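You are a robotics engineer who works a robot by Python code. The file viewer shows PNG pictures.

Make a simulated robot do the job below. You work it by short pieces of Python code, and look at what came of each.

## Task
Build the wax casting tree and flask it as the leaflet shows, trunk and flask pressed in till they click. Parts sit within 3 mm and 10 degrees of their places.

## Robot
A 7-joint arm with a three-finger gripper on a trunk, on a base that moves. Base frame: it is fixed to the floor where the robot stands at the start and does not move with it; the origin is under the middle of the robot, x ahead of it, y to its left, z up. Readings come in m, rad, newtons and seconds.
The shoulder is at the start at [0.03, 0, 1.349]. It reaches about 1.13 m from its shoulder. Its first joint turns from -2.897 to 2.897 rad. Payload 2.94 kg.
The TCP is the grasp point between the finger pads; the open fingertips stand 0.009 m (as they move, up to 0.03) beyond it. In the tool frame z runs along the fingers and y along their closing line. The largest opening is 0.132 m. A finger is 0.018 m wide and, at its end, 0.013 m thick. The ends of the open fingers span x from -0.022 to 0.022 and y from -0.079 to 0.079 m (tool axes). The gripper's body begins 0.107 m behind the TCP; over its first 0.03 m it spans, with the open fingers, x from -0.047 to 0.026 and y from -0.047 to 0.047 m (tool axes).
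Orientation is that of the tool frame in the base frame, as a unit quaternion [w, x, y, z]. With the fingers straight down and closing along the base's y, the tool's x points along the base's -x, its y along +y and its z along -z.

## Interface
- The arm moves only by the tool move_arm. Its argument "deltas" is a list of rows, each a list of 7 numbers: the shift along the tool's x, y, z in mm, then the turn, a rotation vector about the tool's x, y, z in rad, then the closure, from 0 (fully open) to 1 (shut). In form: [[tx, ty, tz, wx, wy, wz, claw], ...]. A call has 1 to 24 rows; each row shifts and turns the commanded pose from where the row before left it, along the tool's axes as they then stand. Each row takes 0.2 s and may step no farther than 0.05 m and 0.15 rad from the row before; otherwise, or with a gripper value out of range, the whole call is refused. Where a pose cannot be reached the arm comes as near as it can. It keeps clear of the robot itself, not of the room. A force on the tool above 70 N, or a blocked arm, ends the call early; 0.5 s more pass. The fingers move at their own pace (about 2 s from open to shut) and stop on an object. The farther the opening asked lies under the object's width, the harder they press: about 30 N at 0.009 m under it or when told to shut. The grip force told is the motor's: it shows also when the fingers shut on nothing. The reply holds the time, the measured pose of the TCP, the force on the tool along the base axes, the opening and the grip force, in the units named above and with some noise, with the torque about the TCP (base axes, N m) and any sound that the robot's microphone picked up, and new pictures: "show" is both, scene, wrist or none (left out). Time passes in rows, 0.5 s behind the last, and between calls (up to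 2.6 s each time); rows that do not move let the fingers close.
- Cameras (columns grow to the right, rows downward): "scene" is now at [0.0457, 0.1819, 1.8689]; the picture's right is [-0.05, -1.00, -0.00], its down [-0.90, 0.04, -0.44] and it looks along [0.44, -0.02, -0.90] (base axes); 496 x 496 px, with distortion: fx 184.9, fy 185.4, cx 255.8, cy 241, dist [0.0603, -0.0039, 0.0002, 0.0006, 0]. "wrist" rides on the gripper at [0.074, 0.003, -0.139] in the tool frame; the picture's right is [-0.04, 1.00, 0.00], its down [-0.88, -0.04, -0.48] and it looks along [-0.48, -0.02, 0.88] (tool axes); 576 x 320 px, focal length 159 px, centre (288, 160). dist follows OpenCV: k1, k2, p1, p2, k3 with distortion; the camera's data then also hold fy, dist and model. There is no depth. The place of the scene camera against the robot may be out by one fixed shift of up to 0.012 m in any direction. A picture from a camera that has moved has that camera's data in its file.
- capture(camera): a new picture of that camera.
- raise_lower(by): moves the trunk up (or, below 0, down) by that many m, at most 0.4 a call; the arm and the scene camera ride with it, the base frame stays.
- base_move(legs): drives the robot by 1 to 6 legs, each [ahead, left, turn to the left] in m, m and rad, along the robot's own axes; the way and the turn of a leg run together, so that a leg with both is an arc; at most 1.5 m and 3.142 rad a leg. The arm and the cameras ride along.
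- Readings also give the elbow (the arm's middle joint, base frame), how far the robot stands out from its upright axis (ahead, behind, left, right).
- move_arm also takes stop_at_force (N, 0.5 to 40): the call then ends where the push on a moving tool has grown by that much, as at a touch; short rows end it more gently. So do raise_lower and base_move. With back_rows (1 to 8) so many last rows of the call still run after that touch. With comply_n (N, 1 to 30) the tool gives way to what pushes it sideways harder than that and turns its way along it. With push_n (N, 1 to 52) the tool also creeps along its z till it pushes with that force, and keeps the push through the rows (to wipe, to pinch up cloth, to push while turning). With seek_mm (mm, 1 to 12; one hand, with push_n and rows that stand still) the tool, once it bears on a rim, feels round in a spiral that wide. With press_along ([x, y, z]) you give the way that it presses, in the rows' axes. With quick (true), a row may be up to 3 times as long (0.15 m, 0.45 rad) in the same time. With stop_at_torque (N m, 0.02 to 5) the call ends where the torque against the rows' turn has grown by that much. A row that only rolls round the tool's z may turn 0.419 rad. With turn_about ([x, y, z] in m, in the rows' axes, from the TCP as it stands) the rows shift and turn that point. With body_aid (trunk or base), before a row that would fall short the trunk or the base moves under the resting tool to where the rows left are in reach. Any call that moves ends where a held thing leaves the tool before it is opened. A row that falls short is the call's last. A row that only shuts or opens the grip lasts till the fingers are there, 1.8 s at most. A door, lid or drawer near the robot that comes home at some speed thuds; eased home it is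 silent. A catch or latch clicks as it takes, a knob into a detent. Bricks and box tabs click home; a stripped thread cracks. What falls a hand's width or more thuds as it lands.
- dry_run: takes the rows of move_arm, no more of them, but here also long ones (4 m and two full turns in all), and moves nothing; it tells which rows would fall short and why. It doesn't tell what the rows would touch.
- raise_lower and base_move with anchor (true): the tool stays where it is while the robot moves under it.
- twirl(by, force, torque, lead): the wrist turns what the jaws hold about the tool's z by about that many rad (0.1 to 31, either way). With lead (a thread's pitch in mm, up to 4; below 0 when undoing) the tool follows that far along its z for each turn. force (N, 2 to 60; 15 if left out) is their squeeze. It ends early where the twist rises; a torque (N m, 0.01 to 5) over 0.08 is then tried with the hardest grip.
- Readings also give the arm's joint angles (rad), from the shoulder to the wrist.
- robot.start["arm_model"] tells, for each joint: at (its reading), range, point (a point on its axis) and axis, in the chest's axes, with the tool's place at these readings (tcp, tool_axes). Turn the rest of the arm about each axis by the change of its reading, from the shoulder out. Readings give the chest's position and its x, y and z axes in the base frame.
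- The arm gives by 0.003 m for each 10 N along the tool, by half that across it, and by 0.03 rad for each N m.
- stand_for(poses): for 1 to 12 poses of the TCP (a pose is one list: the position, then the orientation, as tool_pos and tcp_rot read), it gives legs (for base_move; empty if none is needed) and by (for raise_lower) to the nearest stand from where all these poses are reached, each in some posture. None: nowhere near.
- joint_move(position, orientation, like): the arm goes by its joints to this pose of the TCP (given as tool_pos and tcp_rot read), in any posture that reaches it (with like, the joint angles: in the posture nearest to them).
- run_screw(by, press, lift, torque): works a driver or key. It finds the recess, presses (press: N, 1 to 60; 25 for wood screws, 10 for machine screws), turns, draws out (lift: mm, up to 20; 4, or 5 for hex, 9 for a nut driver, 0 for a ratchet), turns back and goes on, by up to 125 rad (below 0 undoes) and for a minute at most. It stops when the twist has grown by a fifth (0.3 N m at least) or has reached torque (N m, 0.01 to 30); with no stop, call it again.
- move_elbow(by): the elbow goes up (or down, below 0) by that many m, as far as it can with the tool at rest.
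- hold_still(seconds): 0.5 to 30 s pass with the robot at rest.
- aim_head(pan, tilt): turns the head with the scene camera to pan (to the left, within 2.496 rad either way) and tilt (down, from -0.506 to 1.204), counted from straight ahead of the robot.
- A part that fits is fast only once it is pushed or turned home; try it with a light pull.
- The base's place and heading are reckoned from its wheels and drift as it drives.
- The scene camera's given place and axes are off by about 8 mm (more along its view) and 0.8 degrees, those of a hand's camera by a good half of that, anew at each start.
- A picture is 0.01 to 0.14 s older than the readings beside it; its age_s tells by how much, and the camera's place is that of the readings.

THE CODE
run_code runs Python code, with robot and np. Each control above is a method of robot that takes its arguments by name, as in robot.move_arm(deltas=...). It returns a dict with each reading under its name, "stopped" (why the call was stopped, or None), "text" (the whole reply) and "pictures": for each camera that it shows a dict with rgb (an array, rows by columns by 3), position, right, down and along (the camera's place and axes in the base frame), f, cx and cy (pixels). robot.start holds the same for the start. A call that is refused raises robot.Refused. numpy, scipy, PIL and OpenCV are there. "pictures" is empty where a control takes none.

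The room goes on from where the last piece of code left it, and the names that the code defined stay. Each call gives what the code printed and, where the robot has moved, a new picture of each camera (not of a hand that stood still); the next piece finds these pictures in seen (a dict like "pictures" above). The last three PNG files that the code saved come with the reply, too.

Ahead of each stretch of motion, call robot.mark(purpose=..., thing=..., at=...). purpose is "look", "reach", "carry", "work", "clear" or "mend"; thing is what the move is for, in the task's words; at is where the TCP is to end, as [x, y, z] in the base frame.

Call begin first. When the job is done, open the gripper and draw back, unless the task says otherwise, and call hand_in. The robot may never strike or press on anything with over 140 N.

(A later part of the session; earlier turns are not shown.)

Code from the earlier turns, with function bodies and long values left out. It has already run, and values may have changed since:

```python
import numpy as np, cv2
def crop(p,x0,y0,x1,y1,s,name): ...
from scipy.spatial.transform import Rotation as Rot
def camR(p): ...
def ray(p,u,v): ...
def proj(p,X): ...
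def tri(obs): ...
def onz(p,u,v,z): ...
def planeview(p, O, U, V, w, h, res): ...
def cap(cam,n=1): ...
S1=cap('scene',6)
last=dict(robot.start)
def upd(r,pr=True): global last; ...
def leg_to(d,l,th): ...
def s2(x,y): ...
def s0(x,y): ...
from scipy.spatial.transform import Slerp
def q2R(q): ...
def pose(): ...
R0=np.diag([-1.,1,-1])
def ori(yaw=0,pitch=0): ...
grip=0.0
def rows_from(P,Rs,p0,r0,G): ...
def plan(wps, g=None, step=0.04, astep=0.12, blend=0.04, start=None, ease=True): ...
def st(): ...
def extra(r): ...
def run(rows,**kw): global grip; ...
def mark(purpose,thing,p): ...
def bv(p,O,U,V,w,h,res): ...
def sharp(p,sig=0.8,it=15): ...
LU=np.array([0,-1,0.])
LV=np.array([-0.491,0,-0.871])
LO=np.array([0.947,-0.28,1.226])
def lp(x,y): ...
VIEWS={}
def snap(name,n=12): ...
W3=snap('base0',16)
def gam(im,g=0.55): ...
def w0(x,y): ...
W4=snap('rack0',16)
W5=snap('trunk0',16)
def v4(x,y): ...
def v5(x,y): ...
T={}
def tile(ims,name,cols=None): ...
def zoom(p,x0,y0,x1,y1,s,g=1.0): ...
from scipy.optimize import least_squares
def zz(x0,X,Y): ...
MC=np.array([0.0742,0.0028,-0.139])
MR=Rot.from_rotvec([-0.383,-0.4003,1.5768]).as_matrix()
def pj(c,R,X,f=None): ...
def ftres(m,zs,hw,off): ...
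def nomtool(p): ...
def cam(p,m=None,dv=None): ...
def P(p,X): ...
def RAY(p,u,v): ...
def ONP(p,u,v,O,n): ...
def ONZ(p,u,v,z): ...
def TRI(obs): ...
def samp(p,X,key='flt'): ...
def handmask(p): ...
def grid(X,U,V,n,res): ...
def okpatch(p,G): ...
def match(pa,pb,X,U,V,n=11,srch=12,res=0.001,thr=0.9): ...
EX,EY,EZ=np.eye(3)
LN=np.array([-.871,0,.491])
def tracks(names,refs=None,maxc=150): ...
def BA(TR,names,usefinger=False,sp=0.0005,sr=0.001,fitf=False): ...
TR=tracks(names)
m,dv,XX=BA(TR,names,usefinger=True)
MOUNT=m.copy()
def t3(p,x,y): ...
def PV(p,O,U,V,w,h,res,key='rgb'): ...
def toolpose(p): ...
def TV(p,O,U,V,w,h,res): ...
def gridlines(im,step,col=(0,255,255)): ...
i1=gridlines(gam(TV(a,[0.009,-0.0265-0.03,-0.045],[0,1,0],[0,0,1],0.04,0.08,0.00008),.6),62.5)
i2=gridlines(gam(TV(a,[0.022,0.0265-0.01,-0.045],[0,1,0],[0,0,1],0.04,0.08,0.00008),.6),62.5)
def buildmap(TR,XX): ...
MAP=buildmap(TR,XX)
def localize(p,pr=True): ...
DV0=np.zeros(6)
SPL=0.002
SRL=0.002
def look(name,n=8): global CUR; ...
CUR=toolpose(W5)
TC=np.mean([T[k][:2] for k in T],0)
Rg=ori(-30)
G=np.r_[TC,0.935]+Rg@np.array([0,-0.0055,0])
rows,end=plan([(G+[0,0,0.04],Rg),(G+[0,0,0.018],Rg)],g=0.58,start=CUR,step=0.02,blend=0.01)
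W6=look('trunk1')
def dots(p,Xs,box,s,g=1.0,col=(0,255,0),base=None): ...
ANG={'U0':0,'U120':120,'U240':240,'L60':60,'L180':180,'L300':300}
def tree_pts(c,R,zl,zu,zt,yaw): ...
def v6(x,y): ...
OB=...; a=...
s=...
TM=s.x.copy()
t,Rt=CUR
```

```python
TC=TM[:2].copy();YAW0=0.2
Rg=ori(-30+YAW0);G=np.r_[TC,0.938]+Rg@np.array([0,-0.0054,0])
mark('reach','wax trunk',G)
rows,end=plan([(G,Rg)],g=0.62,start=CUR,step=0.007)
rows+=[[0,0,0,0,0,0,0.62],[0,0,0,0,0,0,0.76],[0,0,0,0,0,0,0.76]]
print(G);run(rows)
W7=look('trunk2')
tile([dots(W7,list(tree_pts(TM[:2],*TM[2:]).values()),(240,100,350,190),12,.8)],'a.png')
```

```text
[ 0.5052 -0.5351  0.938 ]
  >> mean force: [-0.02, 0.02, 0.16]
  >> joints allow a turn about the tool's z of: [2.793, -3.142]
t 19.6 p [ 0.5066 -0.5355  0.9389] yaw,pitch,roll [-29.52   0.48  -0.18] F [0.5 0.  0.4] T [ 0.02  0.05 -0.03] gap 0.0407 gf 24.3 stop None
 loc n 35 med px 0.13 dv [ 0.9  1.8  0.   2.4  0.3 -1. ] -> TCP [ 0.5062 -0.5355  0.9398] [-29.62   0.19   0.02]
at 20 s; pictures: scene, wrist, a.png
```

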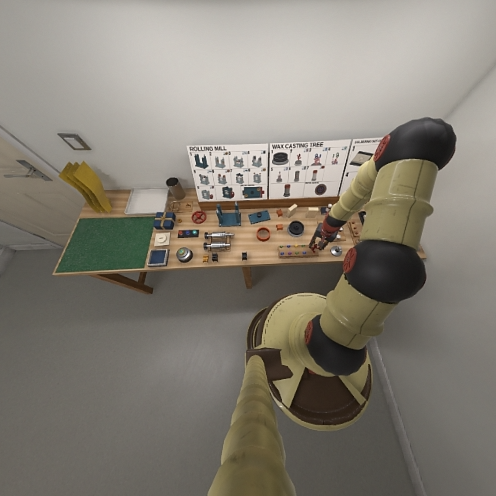

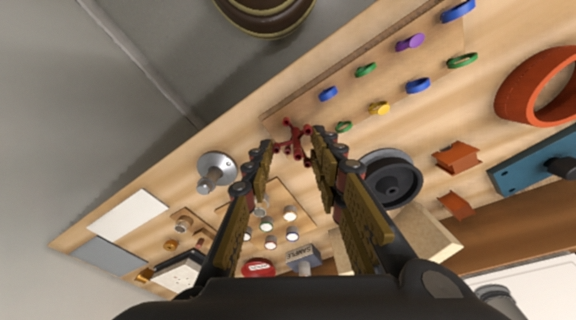

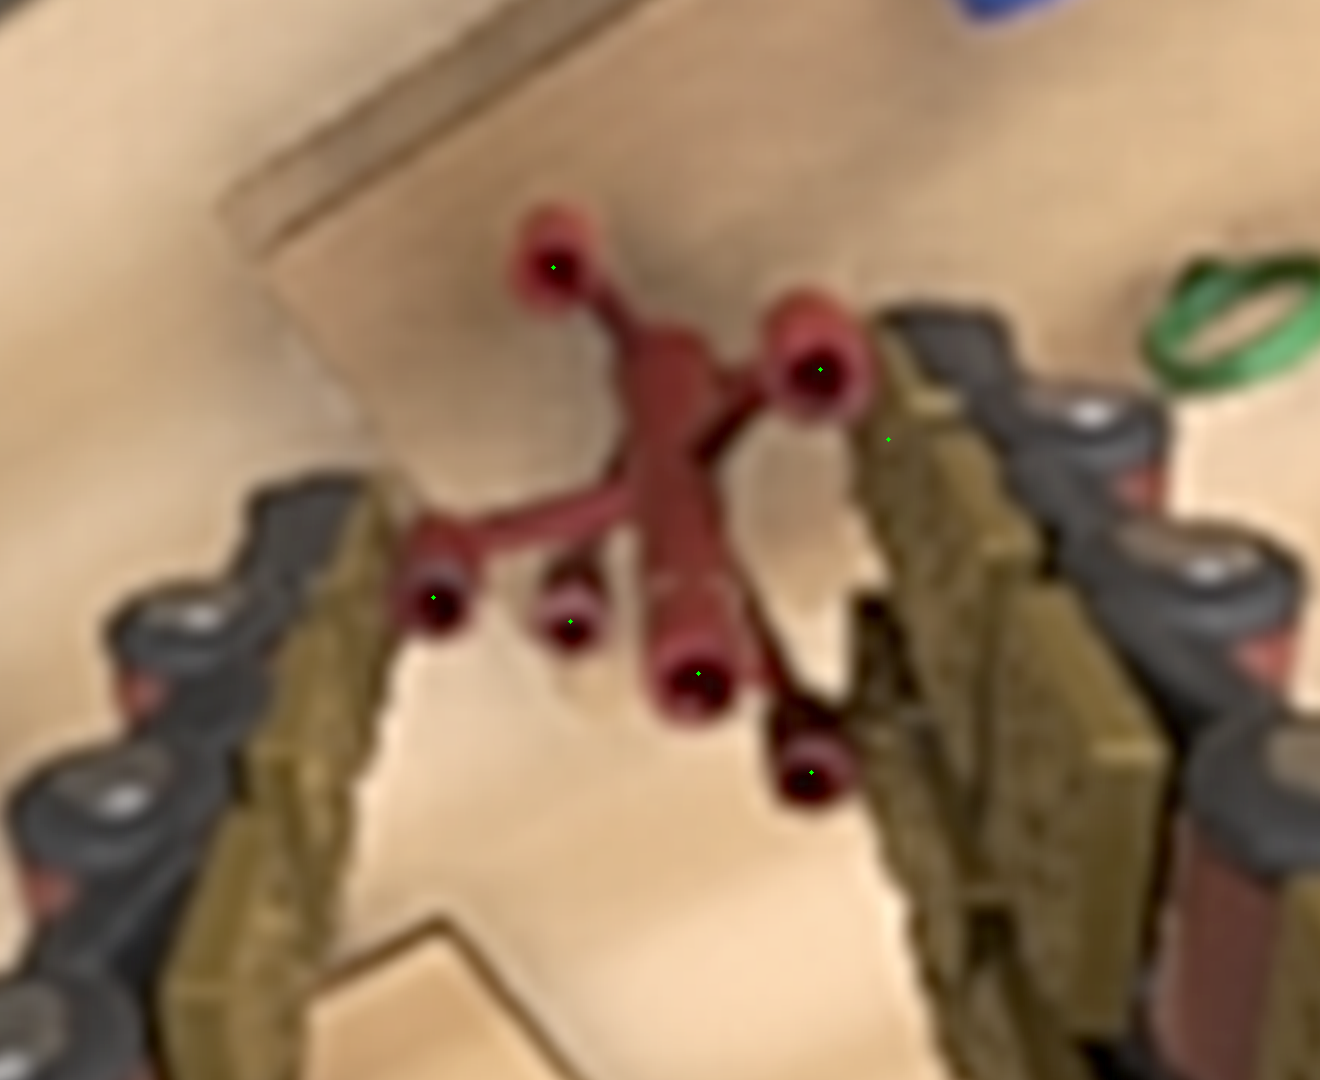

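```python
def refine(X,views,n=7,res=0.001):
    pa=views[0];ob=[(pa,*P(pa,X)[0])]
    for pb in views[1:]:
        a=samp(pa,grid(X,EX,EY,n*4,res/4));b=samp(pb,grid(X,EX,EY,n*4+20,res/4))
        r=cv2.matchTemplate(b,a,cv2.TM_CCOEFF_NORMED);j,i=np.unravel_index(r.argmax(),r.shape)
        ob.append((pb,*P(pb,X+(i-20)*res/4*EX+(j-20)*res/4*EY)[0]))
    return TRI(ob)
SK,e=refine(np.array([0.6537,-0.4547,0.890]),[W3,W4,W7]);print(SK,e)
ims=[]
for w in (W3,W4,W7):
    im=np.ascontiguousarray(gam(PV(sharp(w,.7,3),SK+[0.055,0.055,0],-EY,-EX,0.11,0.11,0.0002),.5))
    for rr in (0.0045,0.0095,0.039,0.045):
        for a in np.arange(0,6.28,0.3): cv2.circle(im,(int(round(275+rr/0.0002*np.cos(a))),int(round(275+rr/0.0002*np.sin(a)))),1,(0,255,0),-1)
    ims.append(im)
tile(ims,'a.png')
```

```text
[ 0.6531 -0.4547  0.8918] [0.1  0.16 0.13]
at 20 s; pictures: a.png
```

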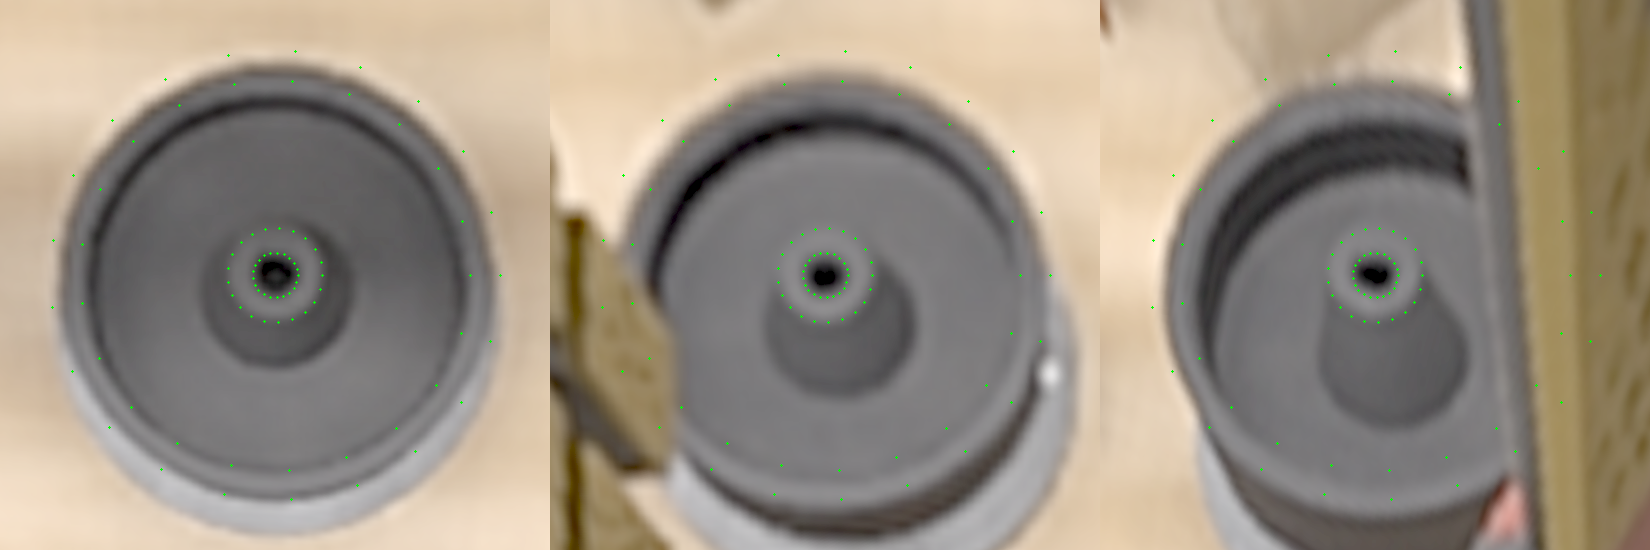

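```python
t,Rt=CUR;OFF=t[:2]-TC;DZ=t[2]-TM[3];print(OFF,DZ)
tg=np.r_[SK[:2]+OFF,0.988]
mark('carry','wax trunk',np.r_[tg[:2],0.965])
r1,e1=plan([(t+[0,0,0.022],Rt)],start=CUR,step=0.008,ease=False)
r2,e2=plan([(np.r_[t[:2],1.003],Rt),(np.r_[tg[:2],1.003],Rt),(tg,Rt)],start=e1,step=0.025,blend=0.025)
run(r1+r2);print(tg)
W8=look('trunk3')
t,Rt=CUR
def held_tree(p,pref):
    t0,R0_=toolpose(pref);t,Rt=toolpose(p)
    return lambda X:t+Rt@(R0_.T@(np.array(X)-t0))
f=held_tree(W8,W7)
im=dots(W8,[f(X) for X in tree_pts(TM[:2],*TM[2:]).values()]+[f(np.r_[TC,z]) for z in (0.869,0.859,0.849)],(255,95,335,175),14,.6)
im=dots(W8,[SK],(255,95,335,175),14,col=(255,255,0),base=im)
tile([im],'a.png');print(f(np.r_[TC,0.857]))
```

```text
[-0.0017 -0.005 ] 0.04790615081012484
  >> joints allow a turn about the tool's z of: [2.618, -3.316]
t 22.7 p [ 0.6532 -0.4613  0.9882] yaw,pitch,roll [-29.64   0.26  -0.32] F [-1.   0.1 -0.5] T [ 0.03  0.01 -0.05] gap 0.0407 gf 24.3 stop None
[ 0.6514 -0.4598  0.988 ]
 loc n 57 med px 0.11 dv [-1.   1.3  0.4  0.7  1.1 -0.2] -> TCP [ 0.6527 -0.4595  0.9874] [-29.53   0.19  -0.24]
[ 0.6541 -0.4548  0.9046]
at 23 s; pictures: scene, wrist, a.png
```

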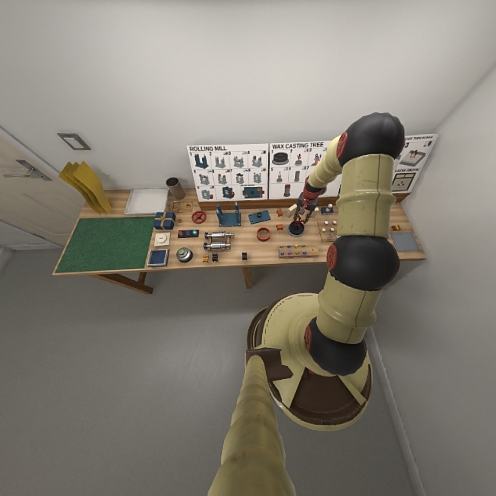

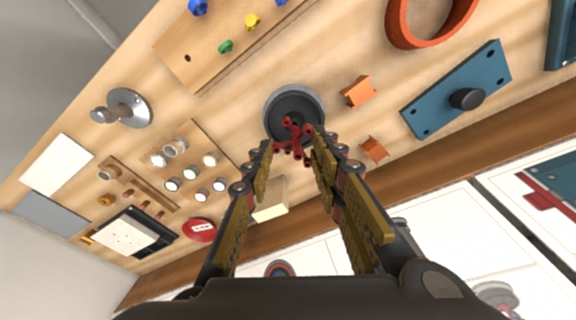

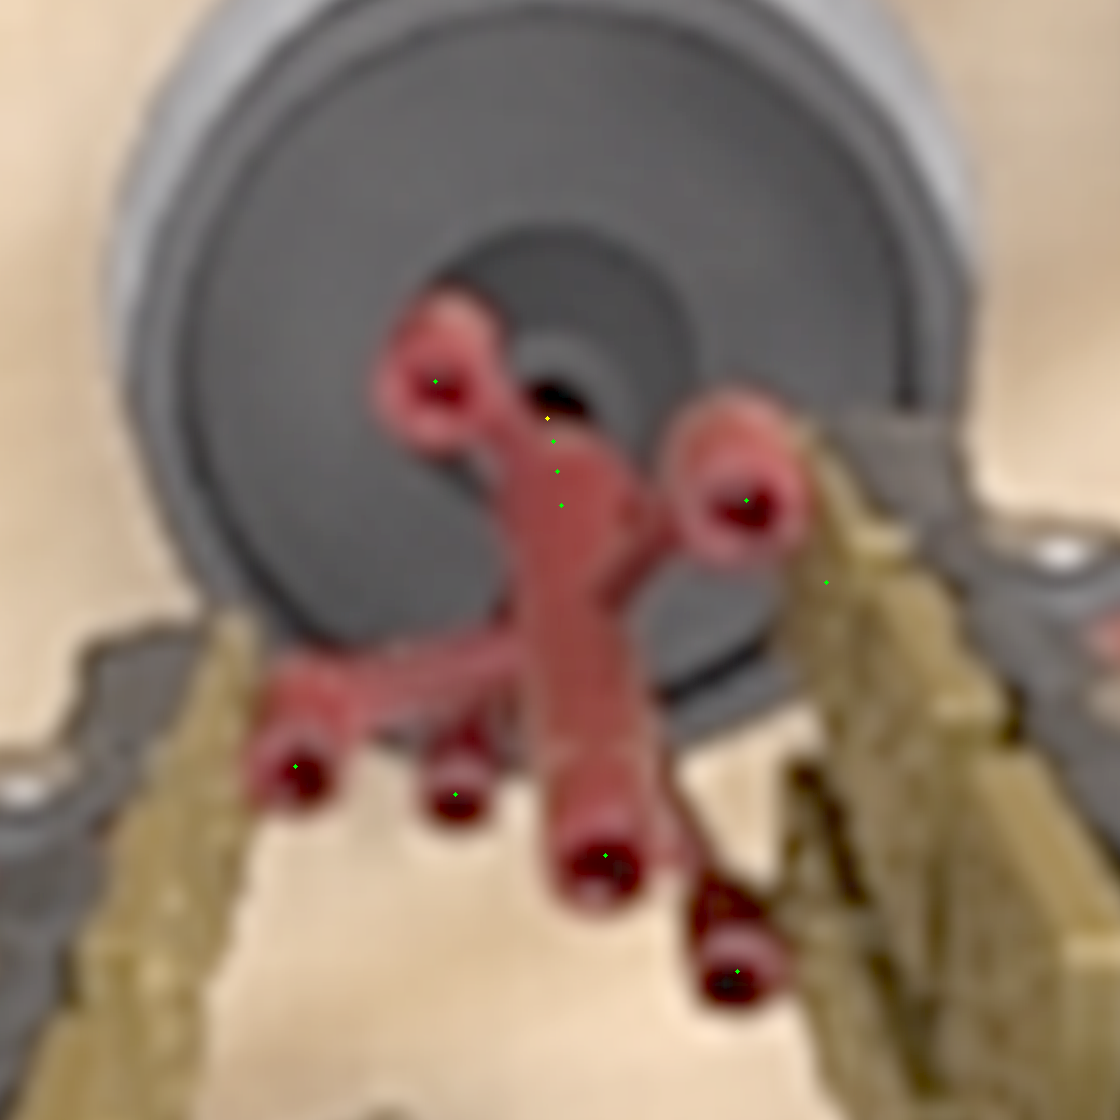

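```python
def moving(X):
    if 0.46<X[0]<0.56 and -0.575<X[1]<-0.33: return True
    if np.hypot(X[0]-0.62,X[1]+0.25)<0.065: return True
    if np.hypot(X[0]-0.655,X[1]+0.455)<0.065: return True
    return False
def tracks2(names,refs,maxc=200):
    TR=[];seenX=[]
    for a in refs:
        pa=VIEWS[a]
        if 'mask' not in pa: pa['mask']=handmask(pa)
        cs=cv2.goodFeaturesToTrack(pa['flt'].mean(2).astype(np.float32),maxc,0.004,6,mask=1-pa['mask'],blockSize=5)[:,0]
        for u,v in cs:
            X=ONZ(pa,u,v,0.863);U,V=EX,EY
            if X[0]>0.82 or RAY(pa,u,v)[1][2]>=0:
                X=ONP(pa,u,v,LO-0.015*LN,LN);U,V=LU,LV
                if not 0.95<X[2]<1.22: continue
            elif moving(X): continue
            if X[0]<0.45 or np.linalg.norm(X-cam(pa)[0])>0.5: continue
            for rep in range(2):
                ob=[(a,u,v)]
                for b in names:
                    if b==a: continue
                    m=match(pa,VIEWS[b],X,U,V,srch=14 if rep==0 else 3,thr=0.9 if rep==0 else 0.95)
                    if m is not None: ob.append((b,*m))
                if len(ob)<2: break
                X,e=TRI([(VIEWS[n],u_,v_) for n,u_,v_ in ob])
                while e.max()>0.8 and len(ob)>2:
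                    k=1+np.argmax(e[1:]);ob.pop(k);X,e=TRI([(VIEWS[n],u_,v_) for n,u_,v_ in ob])
                X=ONP(pa,u,v,X,np.cross(U,V))
            if len(ob)>=(2 if U is LU else 3) and e.max()<0.8 and X[2]>0.845: TR.append(ob)
    return TR
names=list(VIEWS);TR=tracks2(names,['base0','rack0','trunk1','trunk3','leaf1','leaf2'])
m,dv,XX=BA(TR,names,usefinger=True,sp=0.0007,sr=0.001)
MOUNT=m.copy()
for n,d in zip(names,dv): VIEWS[n]['dv']=d.copy()
MAP=buildmap(TR,XX);print(len(MAP))
print(np.sort([X[2] for X,n in MAP if X[2]<0.94]).round(4))
SK,e=refine(ONZ(W3,*P(W3,SK)[0],0.891),[W3,W4,W7]);print(SK,e)
s=least_squares(lambda x:np.concatenate([P(p,tree_pts(x[:2],*x[2:])[n])[0]-[u,v] for n,p,u,v in OB]),TM,x_scale=[.001]*6+[1]);print(s.x,s.fun.std());TM=s.x.copy()
ims=[]
for w in (W3,W4,W7,W8):
    im=np.ascontiguousarray(gam(np.clip(PV(sharp(w,.7,3),SK+[0.02,0.02,0],-EY,-EX,0.04,0.04,0.0001)*2.5,0,255),.8))
    for rr in (0,0.0038,0.0095):
        for a in np.arange(0,6.28,0.3): cv2.circle(im,(int(round(200+rr/0.0001*np.cos(a))),int(round(200+rr/0.0001*np.sin(a)))),1,(0,255,0),-1)
    ims.append(im)
tile(ims,'a.png');print(toolpose(W8))
```

```text
n 281 med 0.024817000038775003 mount [-0.0045 -0.0041  0.0082 -0.0074  0.0004  0.0013 -0.    ] 
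 sd [0.0002 0.0003 0.001  0.0014 0.0013 0.001  0.    ] finger [0.0058 0.0187 0.0257 0.0083 0.0129]
  base0 105 [ 0.15 -0.6  -0.39 -0.47 -0.56 -0.78]
  rack0 52 [ 0.33 -0.67  0.98 -0.35  0.06  1.22]
  trunk0 82 [-0.38 -0.12 -0.21  0.46  0.41  0.54]
  leaf1 135 [ 0.15 -0.27  0.06 -0.26 -0.44  0.12]
  leaf2 181 [-0.12 -0.3  -0.75 -0.22  0.32  0.17]
  trunk1 73 [ 0.28 -0.13  0.43 -0.64  0.07 -1.11]
  trunk2 52 [ 0.53  1.2  -0.33  0.69 -0.25  0.1 ]
  trunk3 69 [-0.93  0.9   0.21  0.34  0.05  0.06]
273
[0.8486 0.8503 0.851  0.8512 0.8513 0.8513 0.8514 0.8514 0.8516 0.8522 0.8523 0.8526 0.8527 0.8534 0.8534 0.8534 0.8535 0.8535 0.8536 0.8537 0.8539
 0.854  0.8541 0.8549 0.8552 0.857  0.8573 0.8633 0.8634 0.8635 0.8639 0.8639 0.8641 0.8643 0.8682 0.8688 0.8701 0.8712 0.8713 0.8718 0.8719 0.8721
 0.8721 0.8722 0.8731 0.8734 0.8735 0.8735 0.8736 0.8736 0.8737 0.8737 0.8738 0.8738 0.8739 0.874  0.874  0.874  0.874  0.874  0.874  0.8741 0.8741
 0.8741 0.8742 0.8742 0.8743 0.8743 0.8743 0.8743 0.8743 0.8744 0.8744 0.8744 0.8744 0.8744 0.8745 0.8747 0.875  0.8753 0.8765 0.8813 0.8817]
[ 0.6535 -0.4546  0.89  ] [0.11 0.03 0.08]
[ 0.5079 -0.5312  0.0217  0.8899  0.9226  0.9383  0.3187] 0.23047236698090467
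(array([ 0.6527, -0.4599,  0.9873]), array([[-0.8702,  0.4927,  0.0018],
       [ 0.4927,  0.8702, -0.0056],
       [-0.0044, -0.004 , -1.    ]]))
at 23 s; pictures: a.png
```

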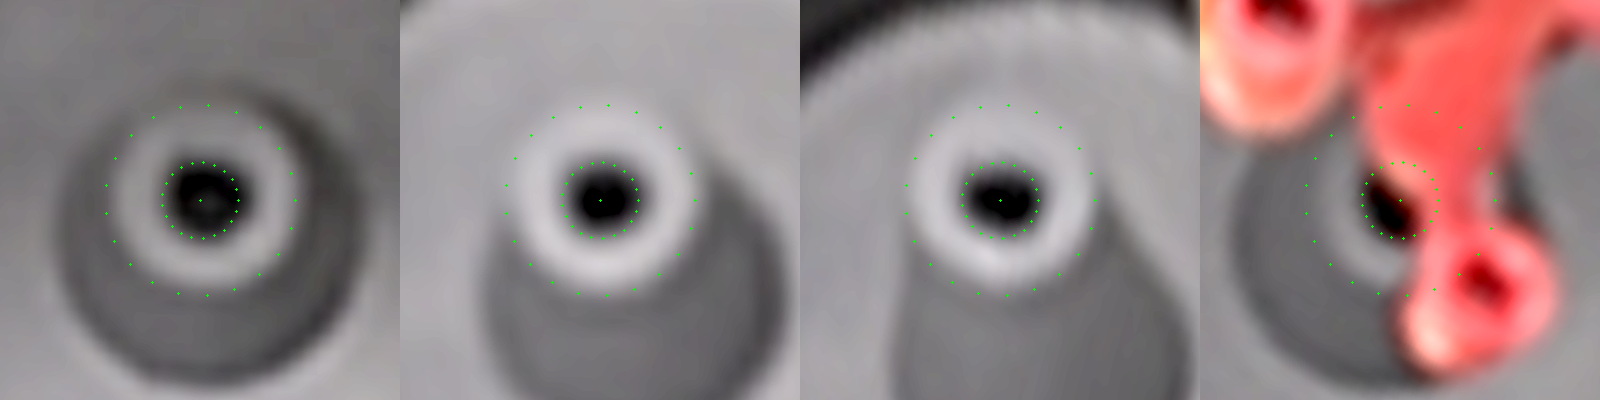

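```python
SK=np.array([0.6536,-0.4552,0.890]);TC=TM[:2].copy();CUR=toolpose(W8)
f=held_tree(W8,W7);tp=tree_pts(TM[:2],*TM[2:])
ob={'L180':(442,386),'U120':(746,505),'U240':(299,773),'L300':(457,799),'U0':(735,980),'top':(603,866)}
piv=f(np.r_[TC,0.917])
def g_(x,X): return piv+x[:3]+Rot.from_rotvec(x[3:]).apply(f(X)-piv)
s=least_squares(lambda x:np.r_[np.concatenate([(P(W8,g_(x,tp[k]))[0]-[255+a/14-.5,95+b/14-.5])/0.2 for k,(a,b) in ob.items()]),x[:3]/0.0008,x[3:]/0.015],np.zeros(6),x_scale=0.001)
print(s.x,np.round(s.fun,1))
for z in (0.938,0.917,0.869,0.857): print(f(np.r_[TC,z]),g_(s.x,np.r_[TC,z]))
print('rack hole',ONZ(W8,187.3,57.8,0.868))
FOOT=g_(s.x,np.r_[TC,0.857])
tile([dots(W8,[np.r_[TC,0.868]],(150,0,300,100),9)],'a.png')
```

```text
[ 0.0003 -0.0002  0.0002  0.0069 -0.0027 -0.0013] [-0.8  0.1  0.7  1.5 -1.1 -0.4  0.5  0.   0.7 -0.5  0.1 -0.8  0.4 -0.3  0.3  0.5 -0.2 -0.1]
[ 0.6548 -0.455   0.9858] [ 0.6551 -0.4554  0.986 ]
[ 0.6547 -0.4551  0.9648] [ 0.6551 -0.4553  0.965 ]
[ 0.6547 -0.4552  0.9168] [ 0.6551 -0.4551  0.917 ]
[ 0.6546 -0.4552  0.9048] [ 0.6551 -0.455   0.905 ]
rack hole [ 0.5075 -0.5315  0.868 ]
at 23 s; pictures: a.png
```

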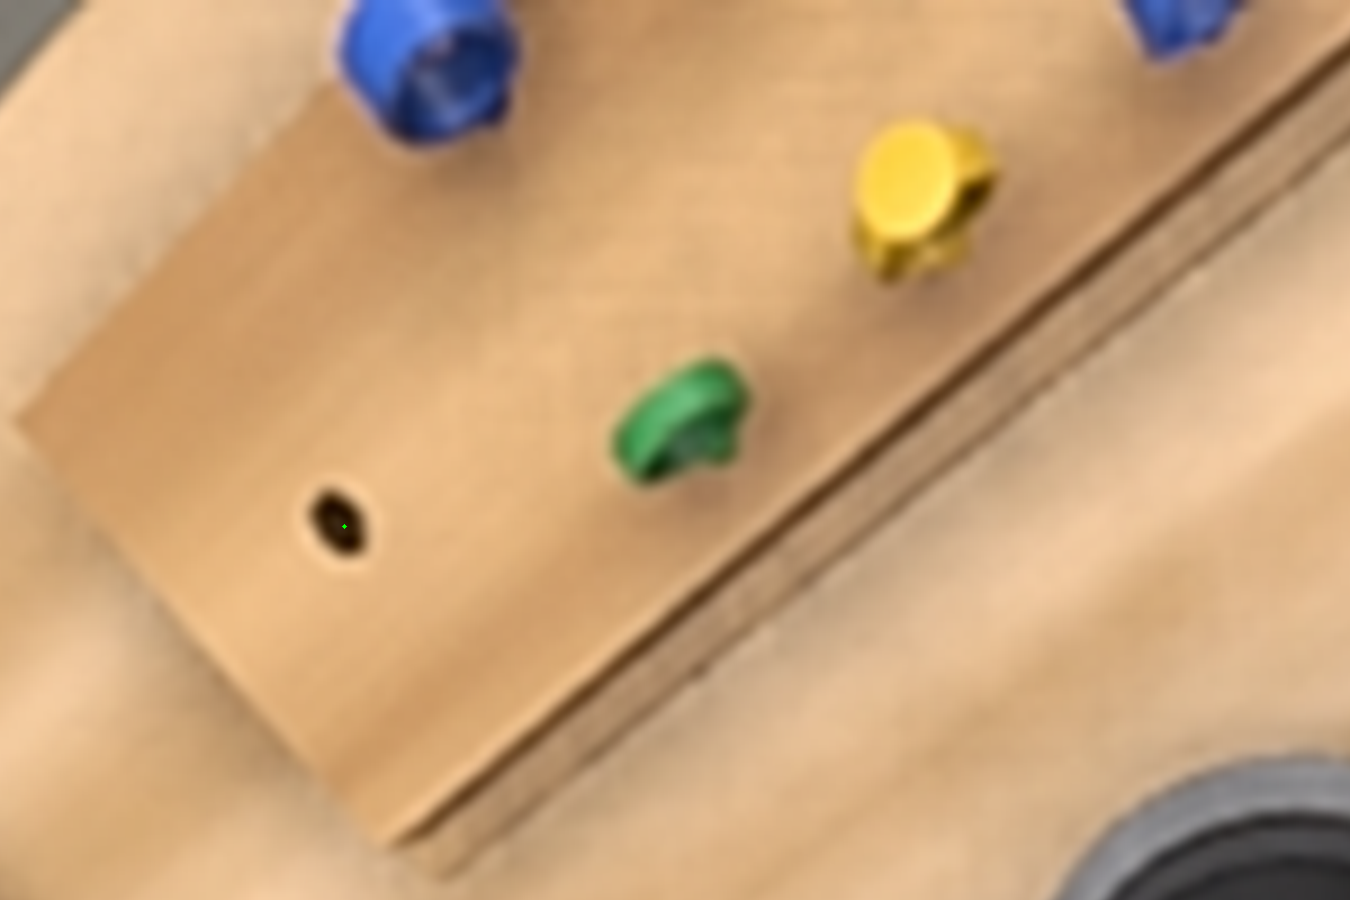

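```python
def rel(dp,n=1,g=None,R=None,still=0,**kw):
    t,Rt=CUR;R=Rt if R is None else R;g=grip if g is None else g
    sl=Slerp([0,1],Rot.from_matrix(np.array([Rt,R])));u=np.arange(1,n+1)/n
    rows=rows_from([t+np.array(dp)*k for k in u],sl(u).as_matrix(),t,Rt,[g]*n)+[[0,0,0,0,0,0,g]]*still
    return run(rows,**kw)
t,Rt=CUR;FOOT=np.array([0.6549,-0.4551,0.905]);FT_T=Rt.T@(FOOT-t)
rel(np.r_[SK[:2]-FOOT[:2],-0.009],2)
W9=look('trunk4');t,Rt=CUR;print(t+Rt@FT_T-SK)
```

```text
>> joints allow a turn about the tool's z of: [2.618, -3.316]
t 23.6 p [ 0.6506 -0.4584  0.9773] yaw,pitch,roll [-29.64   0.26  -0.32] F [ 0.2  1.  -0.1] T [0.   0.01 0.01] gap 0.0407 gf 24.0 stop None
 loc n 71 med px 0.07 dv [-0.1  0.2  0.3  0.4 -0.5  1. ] -> TCP [ 0.6508 -0.4583  0.9784] [-29.51   0.24  -0.25]
[-0.0006  0.0017  0.0061]
at 24 s; pictures: scene, wrist
```

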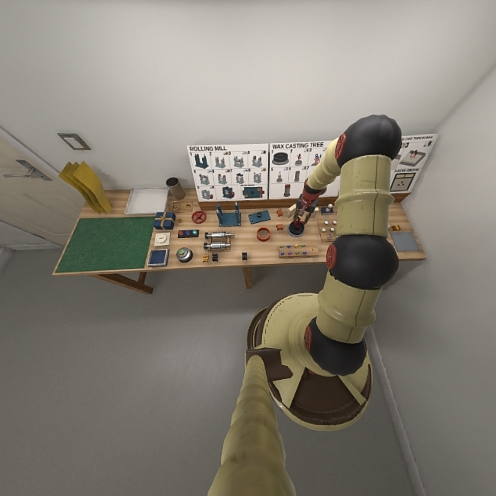

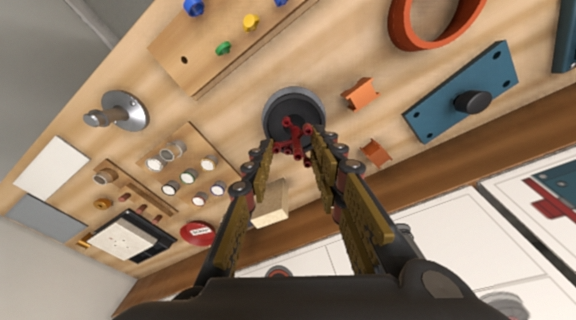

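```python
def hold(s=0.5):
    r=upd(robot.hold_still(seconds=s),False);extra(r);st();return r
print(last['chest position'],last['chest axes'],last['joint angles'],last['robot x, y, heading'])
for i in range(2):
    hold(0.6);w=look('tmp');t,Rt=CUR;print(t+Rt@FT_T-SK);print(last['chest position'],last['chest axes'],last['joint angles'],last['robot x, y, heading'])
```

```text
[0.151, -0.3422, 1.3471] [[0.95, 0.3121, -0.0057], [-0.3121, 0.95, -0.0002], [0.0053, 0.002, 1.0]] [0.152, 0.709, 0.325, 1.623, -0.012, 0.475, 0.38] [0.143, -0.3455, 0.318]
  >> mean force: [-0.05, 0.13, -0.13]
t 24.2 p [ 0.6508 -0.4585  0.9772] yaw,pitch,roll [-29.64   0.26  -0.32] F [-0.3  0.1 -0.4] T [-0.02 -0.02  0.  ] gap 0.0407 gf 24.3 stop None
 loc n 71 med px 0.07 dv [-0.2  0.1  0.3  0.4 -0.4  0.9] -> TCP [ 0.6508 -0.4585  0.9783] [-29.52   0.21  -0.25]
[-0.0006  0.0016  0.006 ]
[0.1511, -0.3422, 1.3471] [[0.95, 0.3121, -0.0057], [-0.3121, 0.95, -0.0002], [0.0054, 0.0019, 1.0]] [0.152, 0.71, 0.323, 1.623, -0.012, 0.476, 0.38] [0.143, -0.3455, 0.318]
  >> mean force: [0.0, 0.07, -0.01]
t 24.8 p [ 0.6508 -0.4585  0.9772] yaw,pitch,roll [-29.64   0.26  -0.32] F [ 0.  -0.6  0. ] T [-0.02 -0.    0.02] gap 0.0407 gf 23.8 stop None
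 loc n 71 med px 0.07 dv [-0.3  0.1  0.3  0.4 -0.5  0.9] -> TCP [ 0.6508 -0.4585  0.9783] [-29.52   0.22  -0.25]
[-0.0007  0.0015  0.0061]
[0.1511, -0.3422, 1.3471] [[0.95, 0.3121, -0.0057], [-0.3121, 0.95, -0.0002], [0.0054, 0.0019, 1.0]] [0.152, 0.71, 0.323, 1.623, -0.012, 0.476, 0.38] [0.143, -0.3455, 0.318]
at 25 s; pictures: scene, wrist
```

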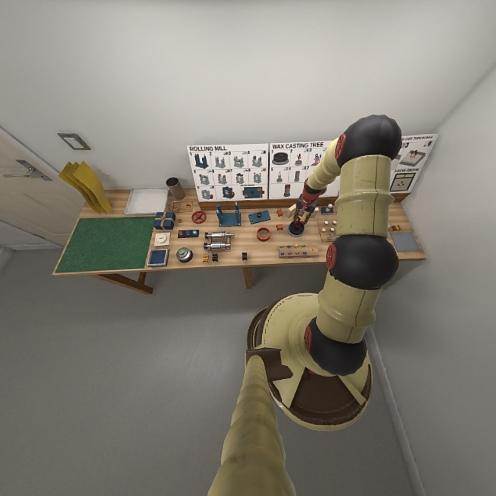

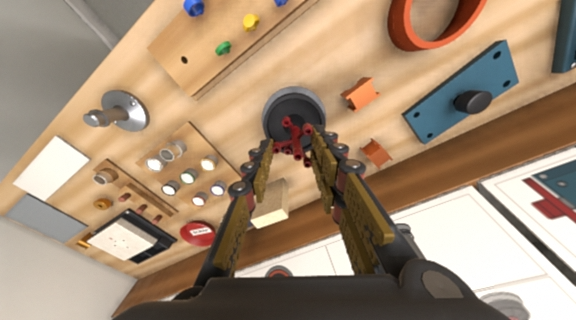

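```python
t,Rt=CUR;e=t+Rt@FT_T-SK
rel(np.r_[-e[:2],-0.002],1)
W9=look('trunk4');t,Rt=CUR;print(t+Rt@FT_T-SK)
```

```text
>> joints allow a turn about the tool's z of: [2.618, -3.316]
t 25.4 p [ 0.6501 -0.4613  0.976 ] yaw,pitch,roll [-29.64   0.26  -0.32] F [-0.   0.9 -0.2] T [-0.02 -0.    0.01] gap 0.0407 gf 23.9 stop None
 loc n 69 med px 0.09 dv [0.1 0.6 1.2 0.3 0.6 0.1] -> TCP [ 0.6509 -0.4604  0.9764] [-29.51   0.19  -0.23]
[-0.0006 -0.0003  0.0041]
at 25 s; pictures: scene, wrist
```

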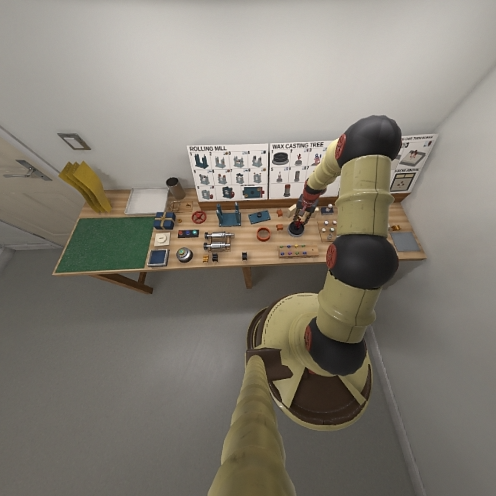

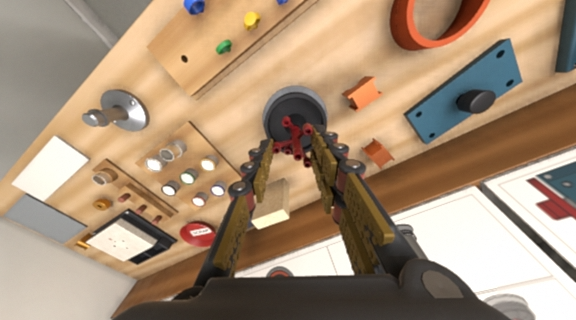

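```python
t,Rt=CUR
mark('work','wax trunk',t+[0,0,-0.016])
rows=rows_from([t+[0.0004,0.0002,-0.002*k] for k in range(1,11)],[Rt]*10,t,Rt,[0.8]*10)
run(rows,stop_at_force=5)
W9=look('trunk5');t,Rt=CUR;print(t+Rt@FT_T-SK)
f=held_tree(W9,W7)
tile([dots(W9,[f(X) for X in tree_pts(TM[:2],*TM[2:]).values()],(255,95,335,175),12,.6)],'a.png')
```

```text
>> joints allow a turn about the tool's z of: [2.618, -3.316]
  >> stopped in row 5: the force on the tool changed by as much as was asked; the commanded pose now lies on the row's line, as far along as the tool got
t 26.9 p [ 0.6508 -0.4606  0.9724] yaw,pitch,roll [-29.41   0.68   0.07] F [0.5 0.  0.5] T [-0.   -0.15  0.02] gap 0.0407 gf 23.7 stop stopped in row 5: the force on the tool changed by as much as was asked; the commanded pose now lies on the row's line, as far along as the tool got
 loc n 71 med px 0.07 dv [-0.6  1.2 -0.2 -0.7  1.   0.7] -> TCP [ 0.6507 -0.4603  0.9714] [-29.5    0.66   0.04]
[ 0.     -0.0002 -0.0009]
at 27 s; pictures: scene, wrist, a.png
```

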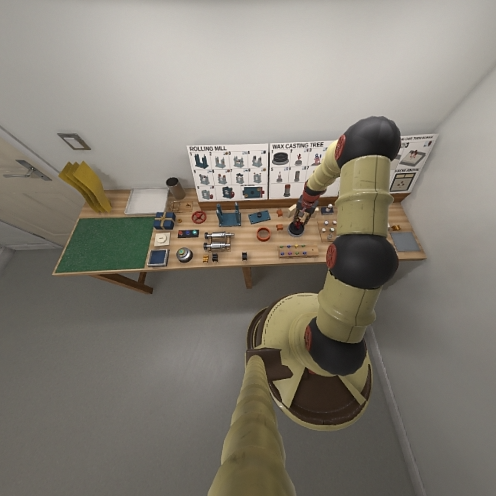

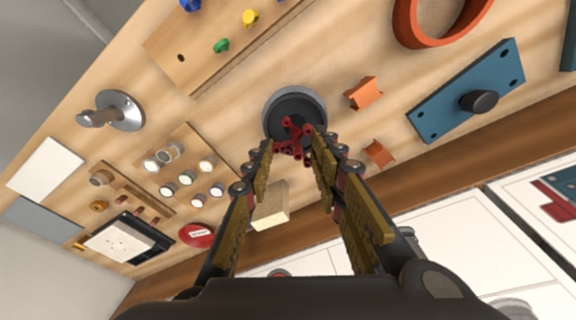

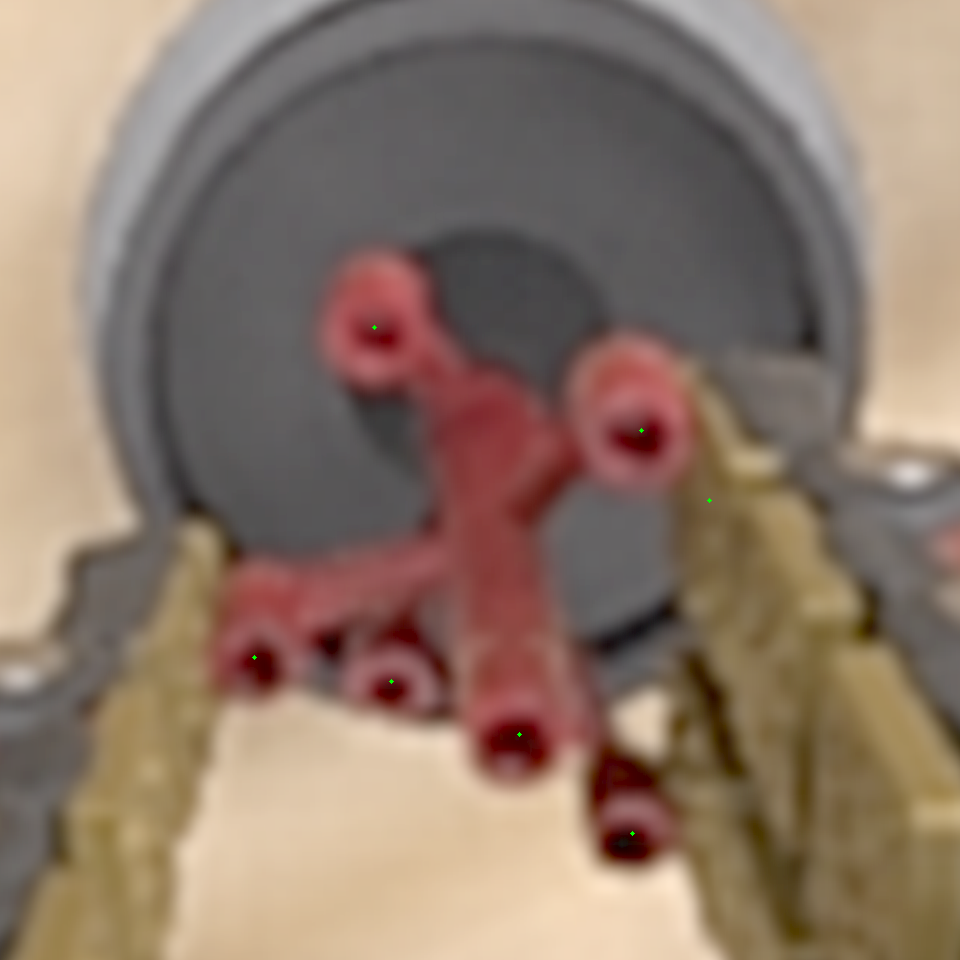

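```python
t,Rt=CUR
rows=rows_from([t+[0.0007,0.0002,-0.001*k] for k in range(0,17)],[Rt]*17,t,Rt,[0.8]*17)
run(rows,stop_at_force=14)
W9=look('trunk5');t,Rt=CUR;print(t+Rt@FT_T-SK)
f=held_tree(W9,W7)
tile([dots(W9,[f(X) for X in tree_pts(TM[:2],*TM[2:]).values()],(255,95,335,175),12,.6)],'a.png')
```

```text
>> joints allow a turn about the tool's z of: [2.618, -3.316]
  >> heard: snap
t 30.5 p [ 0.6528 -0.4596  0.9606] yaw,pitch,roll [-29.41   0.35  -0.08] F [ 3.5  4.9 10.1] T [0.11 0.07 0.  ] gap 0.0407 gf 24.2 stop None
 loc n 67 med px 0.08 dv [-0.3  1.4 -0.5  0.  -0.3  1.1] -> TCP [ 0.652  -0.46    0.9606] [-29.49   0.33  -0.09]
[ 0.0008  0.0001 -0.0117]
at 31 s; pictures: scene, wrist, a.png
```

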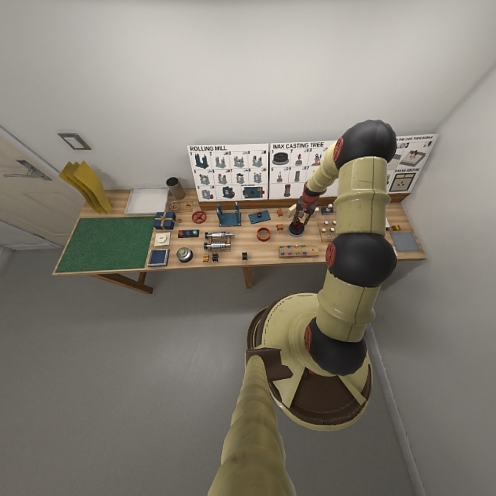

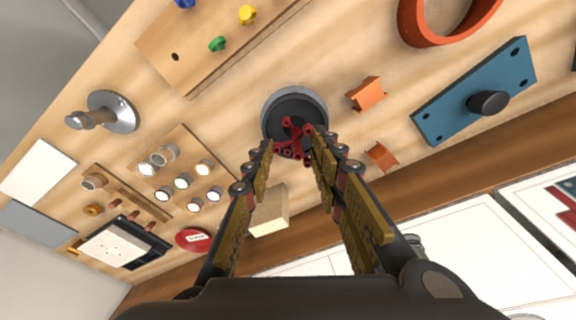

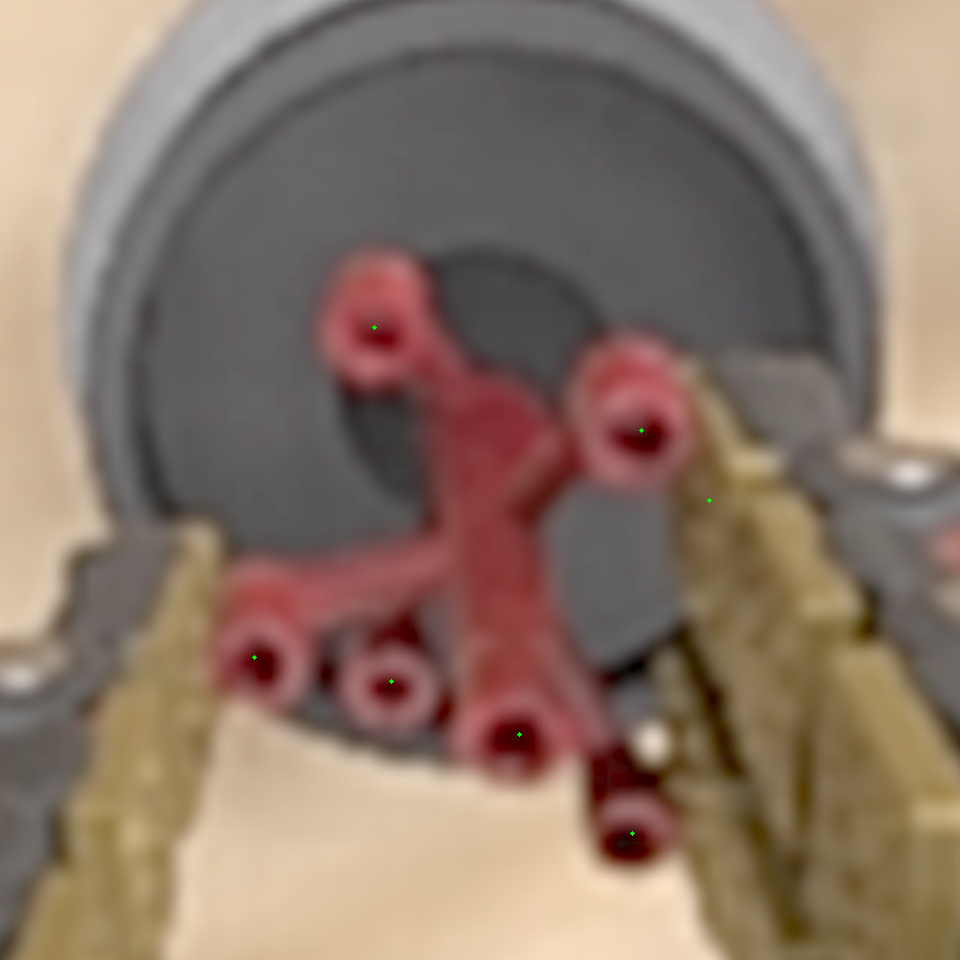

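```python
mark('work','wax trunk',CUR[0])
rel([0.0004,0.0006,0.0045],3,still=3)
W10=look('trunk6');t,Rt=CUR;print(t+Rt@FT_T-SK)
```

```text
>> mean force: [0.39, 0.02, 1.79]
  >> joints allow a turn about the tool's z of: [2.618, -3.316]
t 31.8 p [ 0.6529 -0.4594  0.9606] yaw,pitch,roll [-29.41   0.25  -0.2 ] F [ 1.3 -0.5  2.5] T [ 0.03 -0.01  0.03] gap 0.0407 gf 23.7 stop None
 loc n 66 med px 0.08 dv [-0.4  1.4 -0.5  0.4 -0.2  0.9] -> TCP [ 0.6521 -0.4599  0.9606] [-29.5    0.28  -0.19]
[ 0.0007  0.0002 -0.0117]
at 32 s; pictures: scene, wrist
```

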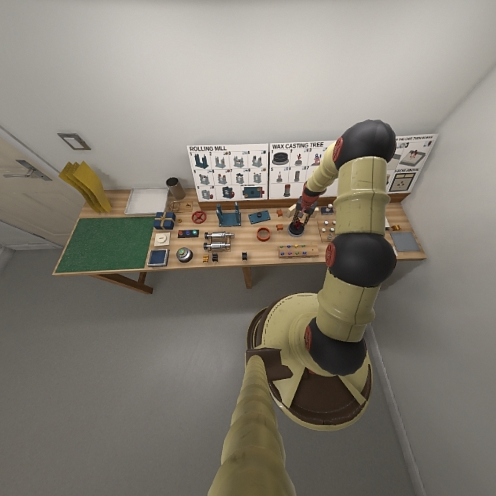

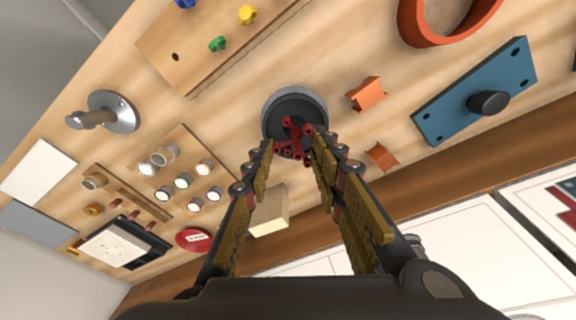

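```python
rel([0,0,0.0027],2,still=3)
W10=look('trunk6');t,Rt=CUR;print(t+Rt@FT_T-SK)
```

```text
>> mean force: [2.53, 0.33, -3.61]
  >> joints allow a turn about the tool's z of: [2.618, -3.316]
  >> heard: pop
t 32.9 p [ 0.652  -0.4606  0.9633] yaw,pitch,roll [-29.64   0.58  -0.05] F [ 2.5 -0.1 -1.7] T [-0.03 -0.22  0.04] gap 0.0407 gf 23.7 stop None
 loc n 68 med px 0.07 dv [0.4 0.5 0.2 0.9 0.8 0.3] -> TCP [ 0.6512 -0.4598  0.9632] [-29.54   0.53  -0.07]
[ 0.0003  0.0002 -0.0091]
at 33 s; pictures: scene, wrist
```

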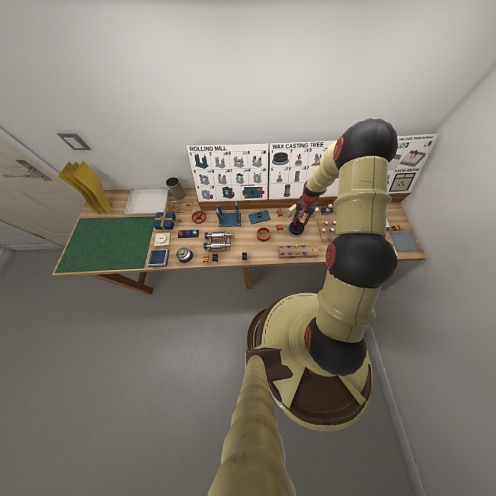

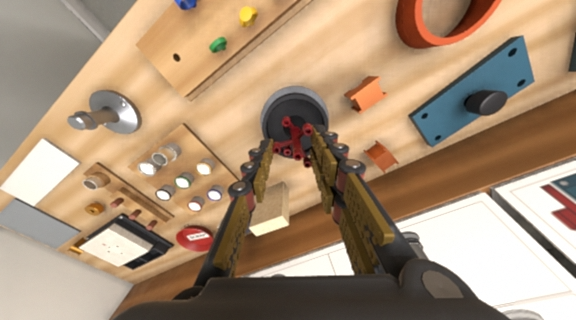

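```python
t,Rt=CUR
mark('work','wax trunk',t+[0,0,-0.003])
Ps=[t+[0.0012,0,z] for z in (0.003,0.007,0.010,0.010)]+[t+[0.0012,0,0.010-0.0015*k] for k in range(1,14)]
rows=rows_from(Ps,[Rt]*len(Ps),t,Rt,[0.8]*len(Ps))+[[0,0,0,0,0,0,0.8]]*2
run(rows,stop_at_force=18)
W10=look('trunk6');t,Rt=CUR;print(t+Rt@FT_T-SK)
```

```text
>> mean force: [-3.76, 0.89, 17.43]
  >> joints allow a turn about the tool's z of: [2.618, -3.316]
  >> heard: snap
  >> stopped in row 19: the force on the tool changed by as much as was asked; the commanded pose now lies on the row's line, as far along as the tool got
t 37.4 p [ 0.6528 -0.4606  0.9622] yaw,pitch,roll [-29.52   0.24  -0.09] F [-1.2  1.9  3.5] T [ 0.08 -0.05 -0.03] gap 0.0407 gf 23.8 stop stopped in row 19: the force on the tool changed by as much as was asked; the commanded pose now lies on the row's line, as far along as the tool got
 loc n 67 med px 0.07 dv [ 0.5 -0.1 -0.6 -0.9 -0.2  0.8] -> TCP [ 0.6523 -0.4601  0.9606] [-29.54   0.09  -0.06]
[ 0.0008  0.0003 -0.0117]
at 37 s; pictures: scene, wrist
```

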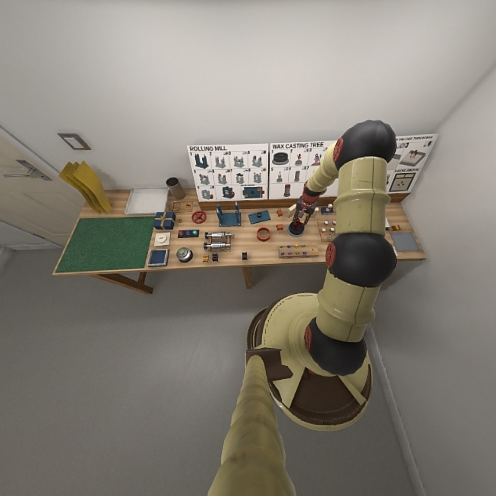

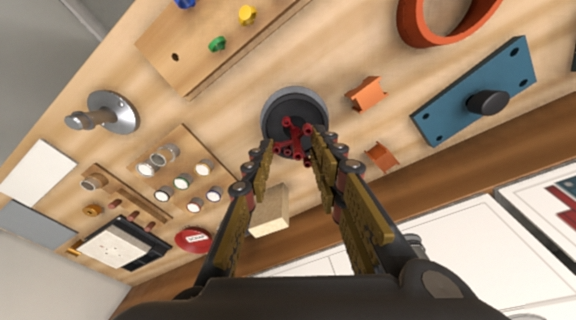

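```python
r=rel([-0.0002,0.0002,0.0012],2,still=3)
print([k for k in r if k not in robot.start])
for i in range(4):
    fz=r['mean force'][2]
    if fz<-0.9: break
    r=rel([0,0,min(0.001,max(0.0003,(fz+1.4)/3500))],1,still=3)
W10=look('trunk6');t,Rt=CUR;print(t+Rt@FT_T-SK)
```

```text
>> mean force: [-0.46, 2.73, -3.02]
  >> joints allow a turn about the tool's z of: [2.618, -3.316]
t 38.4 p [ 0.6528 -0.4606  0.9622] yaw,pitch,roll [-29.64   0.24  -0.09] F [ 1.   2.  -3.3] T [ 0.03 -0.08 -0.04] gap 0.0407 gf 24.1 stop None
['mean force', "joints allow a turn about the tool's z of"]
 loc n 67 med px 0.07 dv [ 0.5 -0.1 -0.6 -0.8  0.1  0.8] -> TCP [ 0.6522 -0.4601  0.9606] [-29.57   0.1   -0.05]
[ 0.0008  0.0003 -0.0116]
at 38 s; pictures: scene, wrist
```

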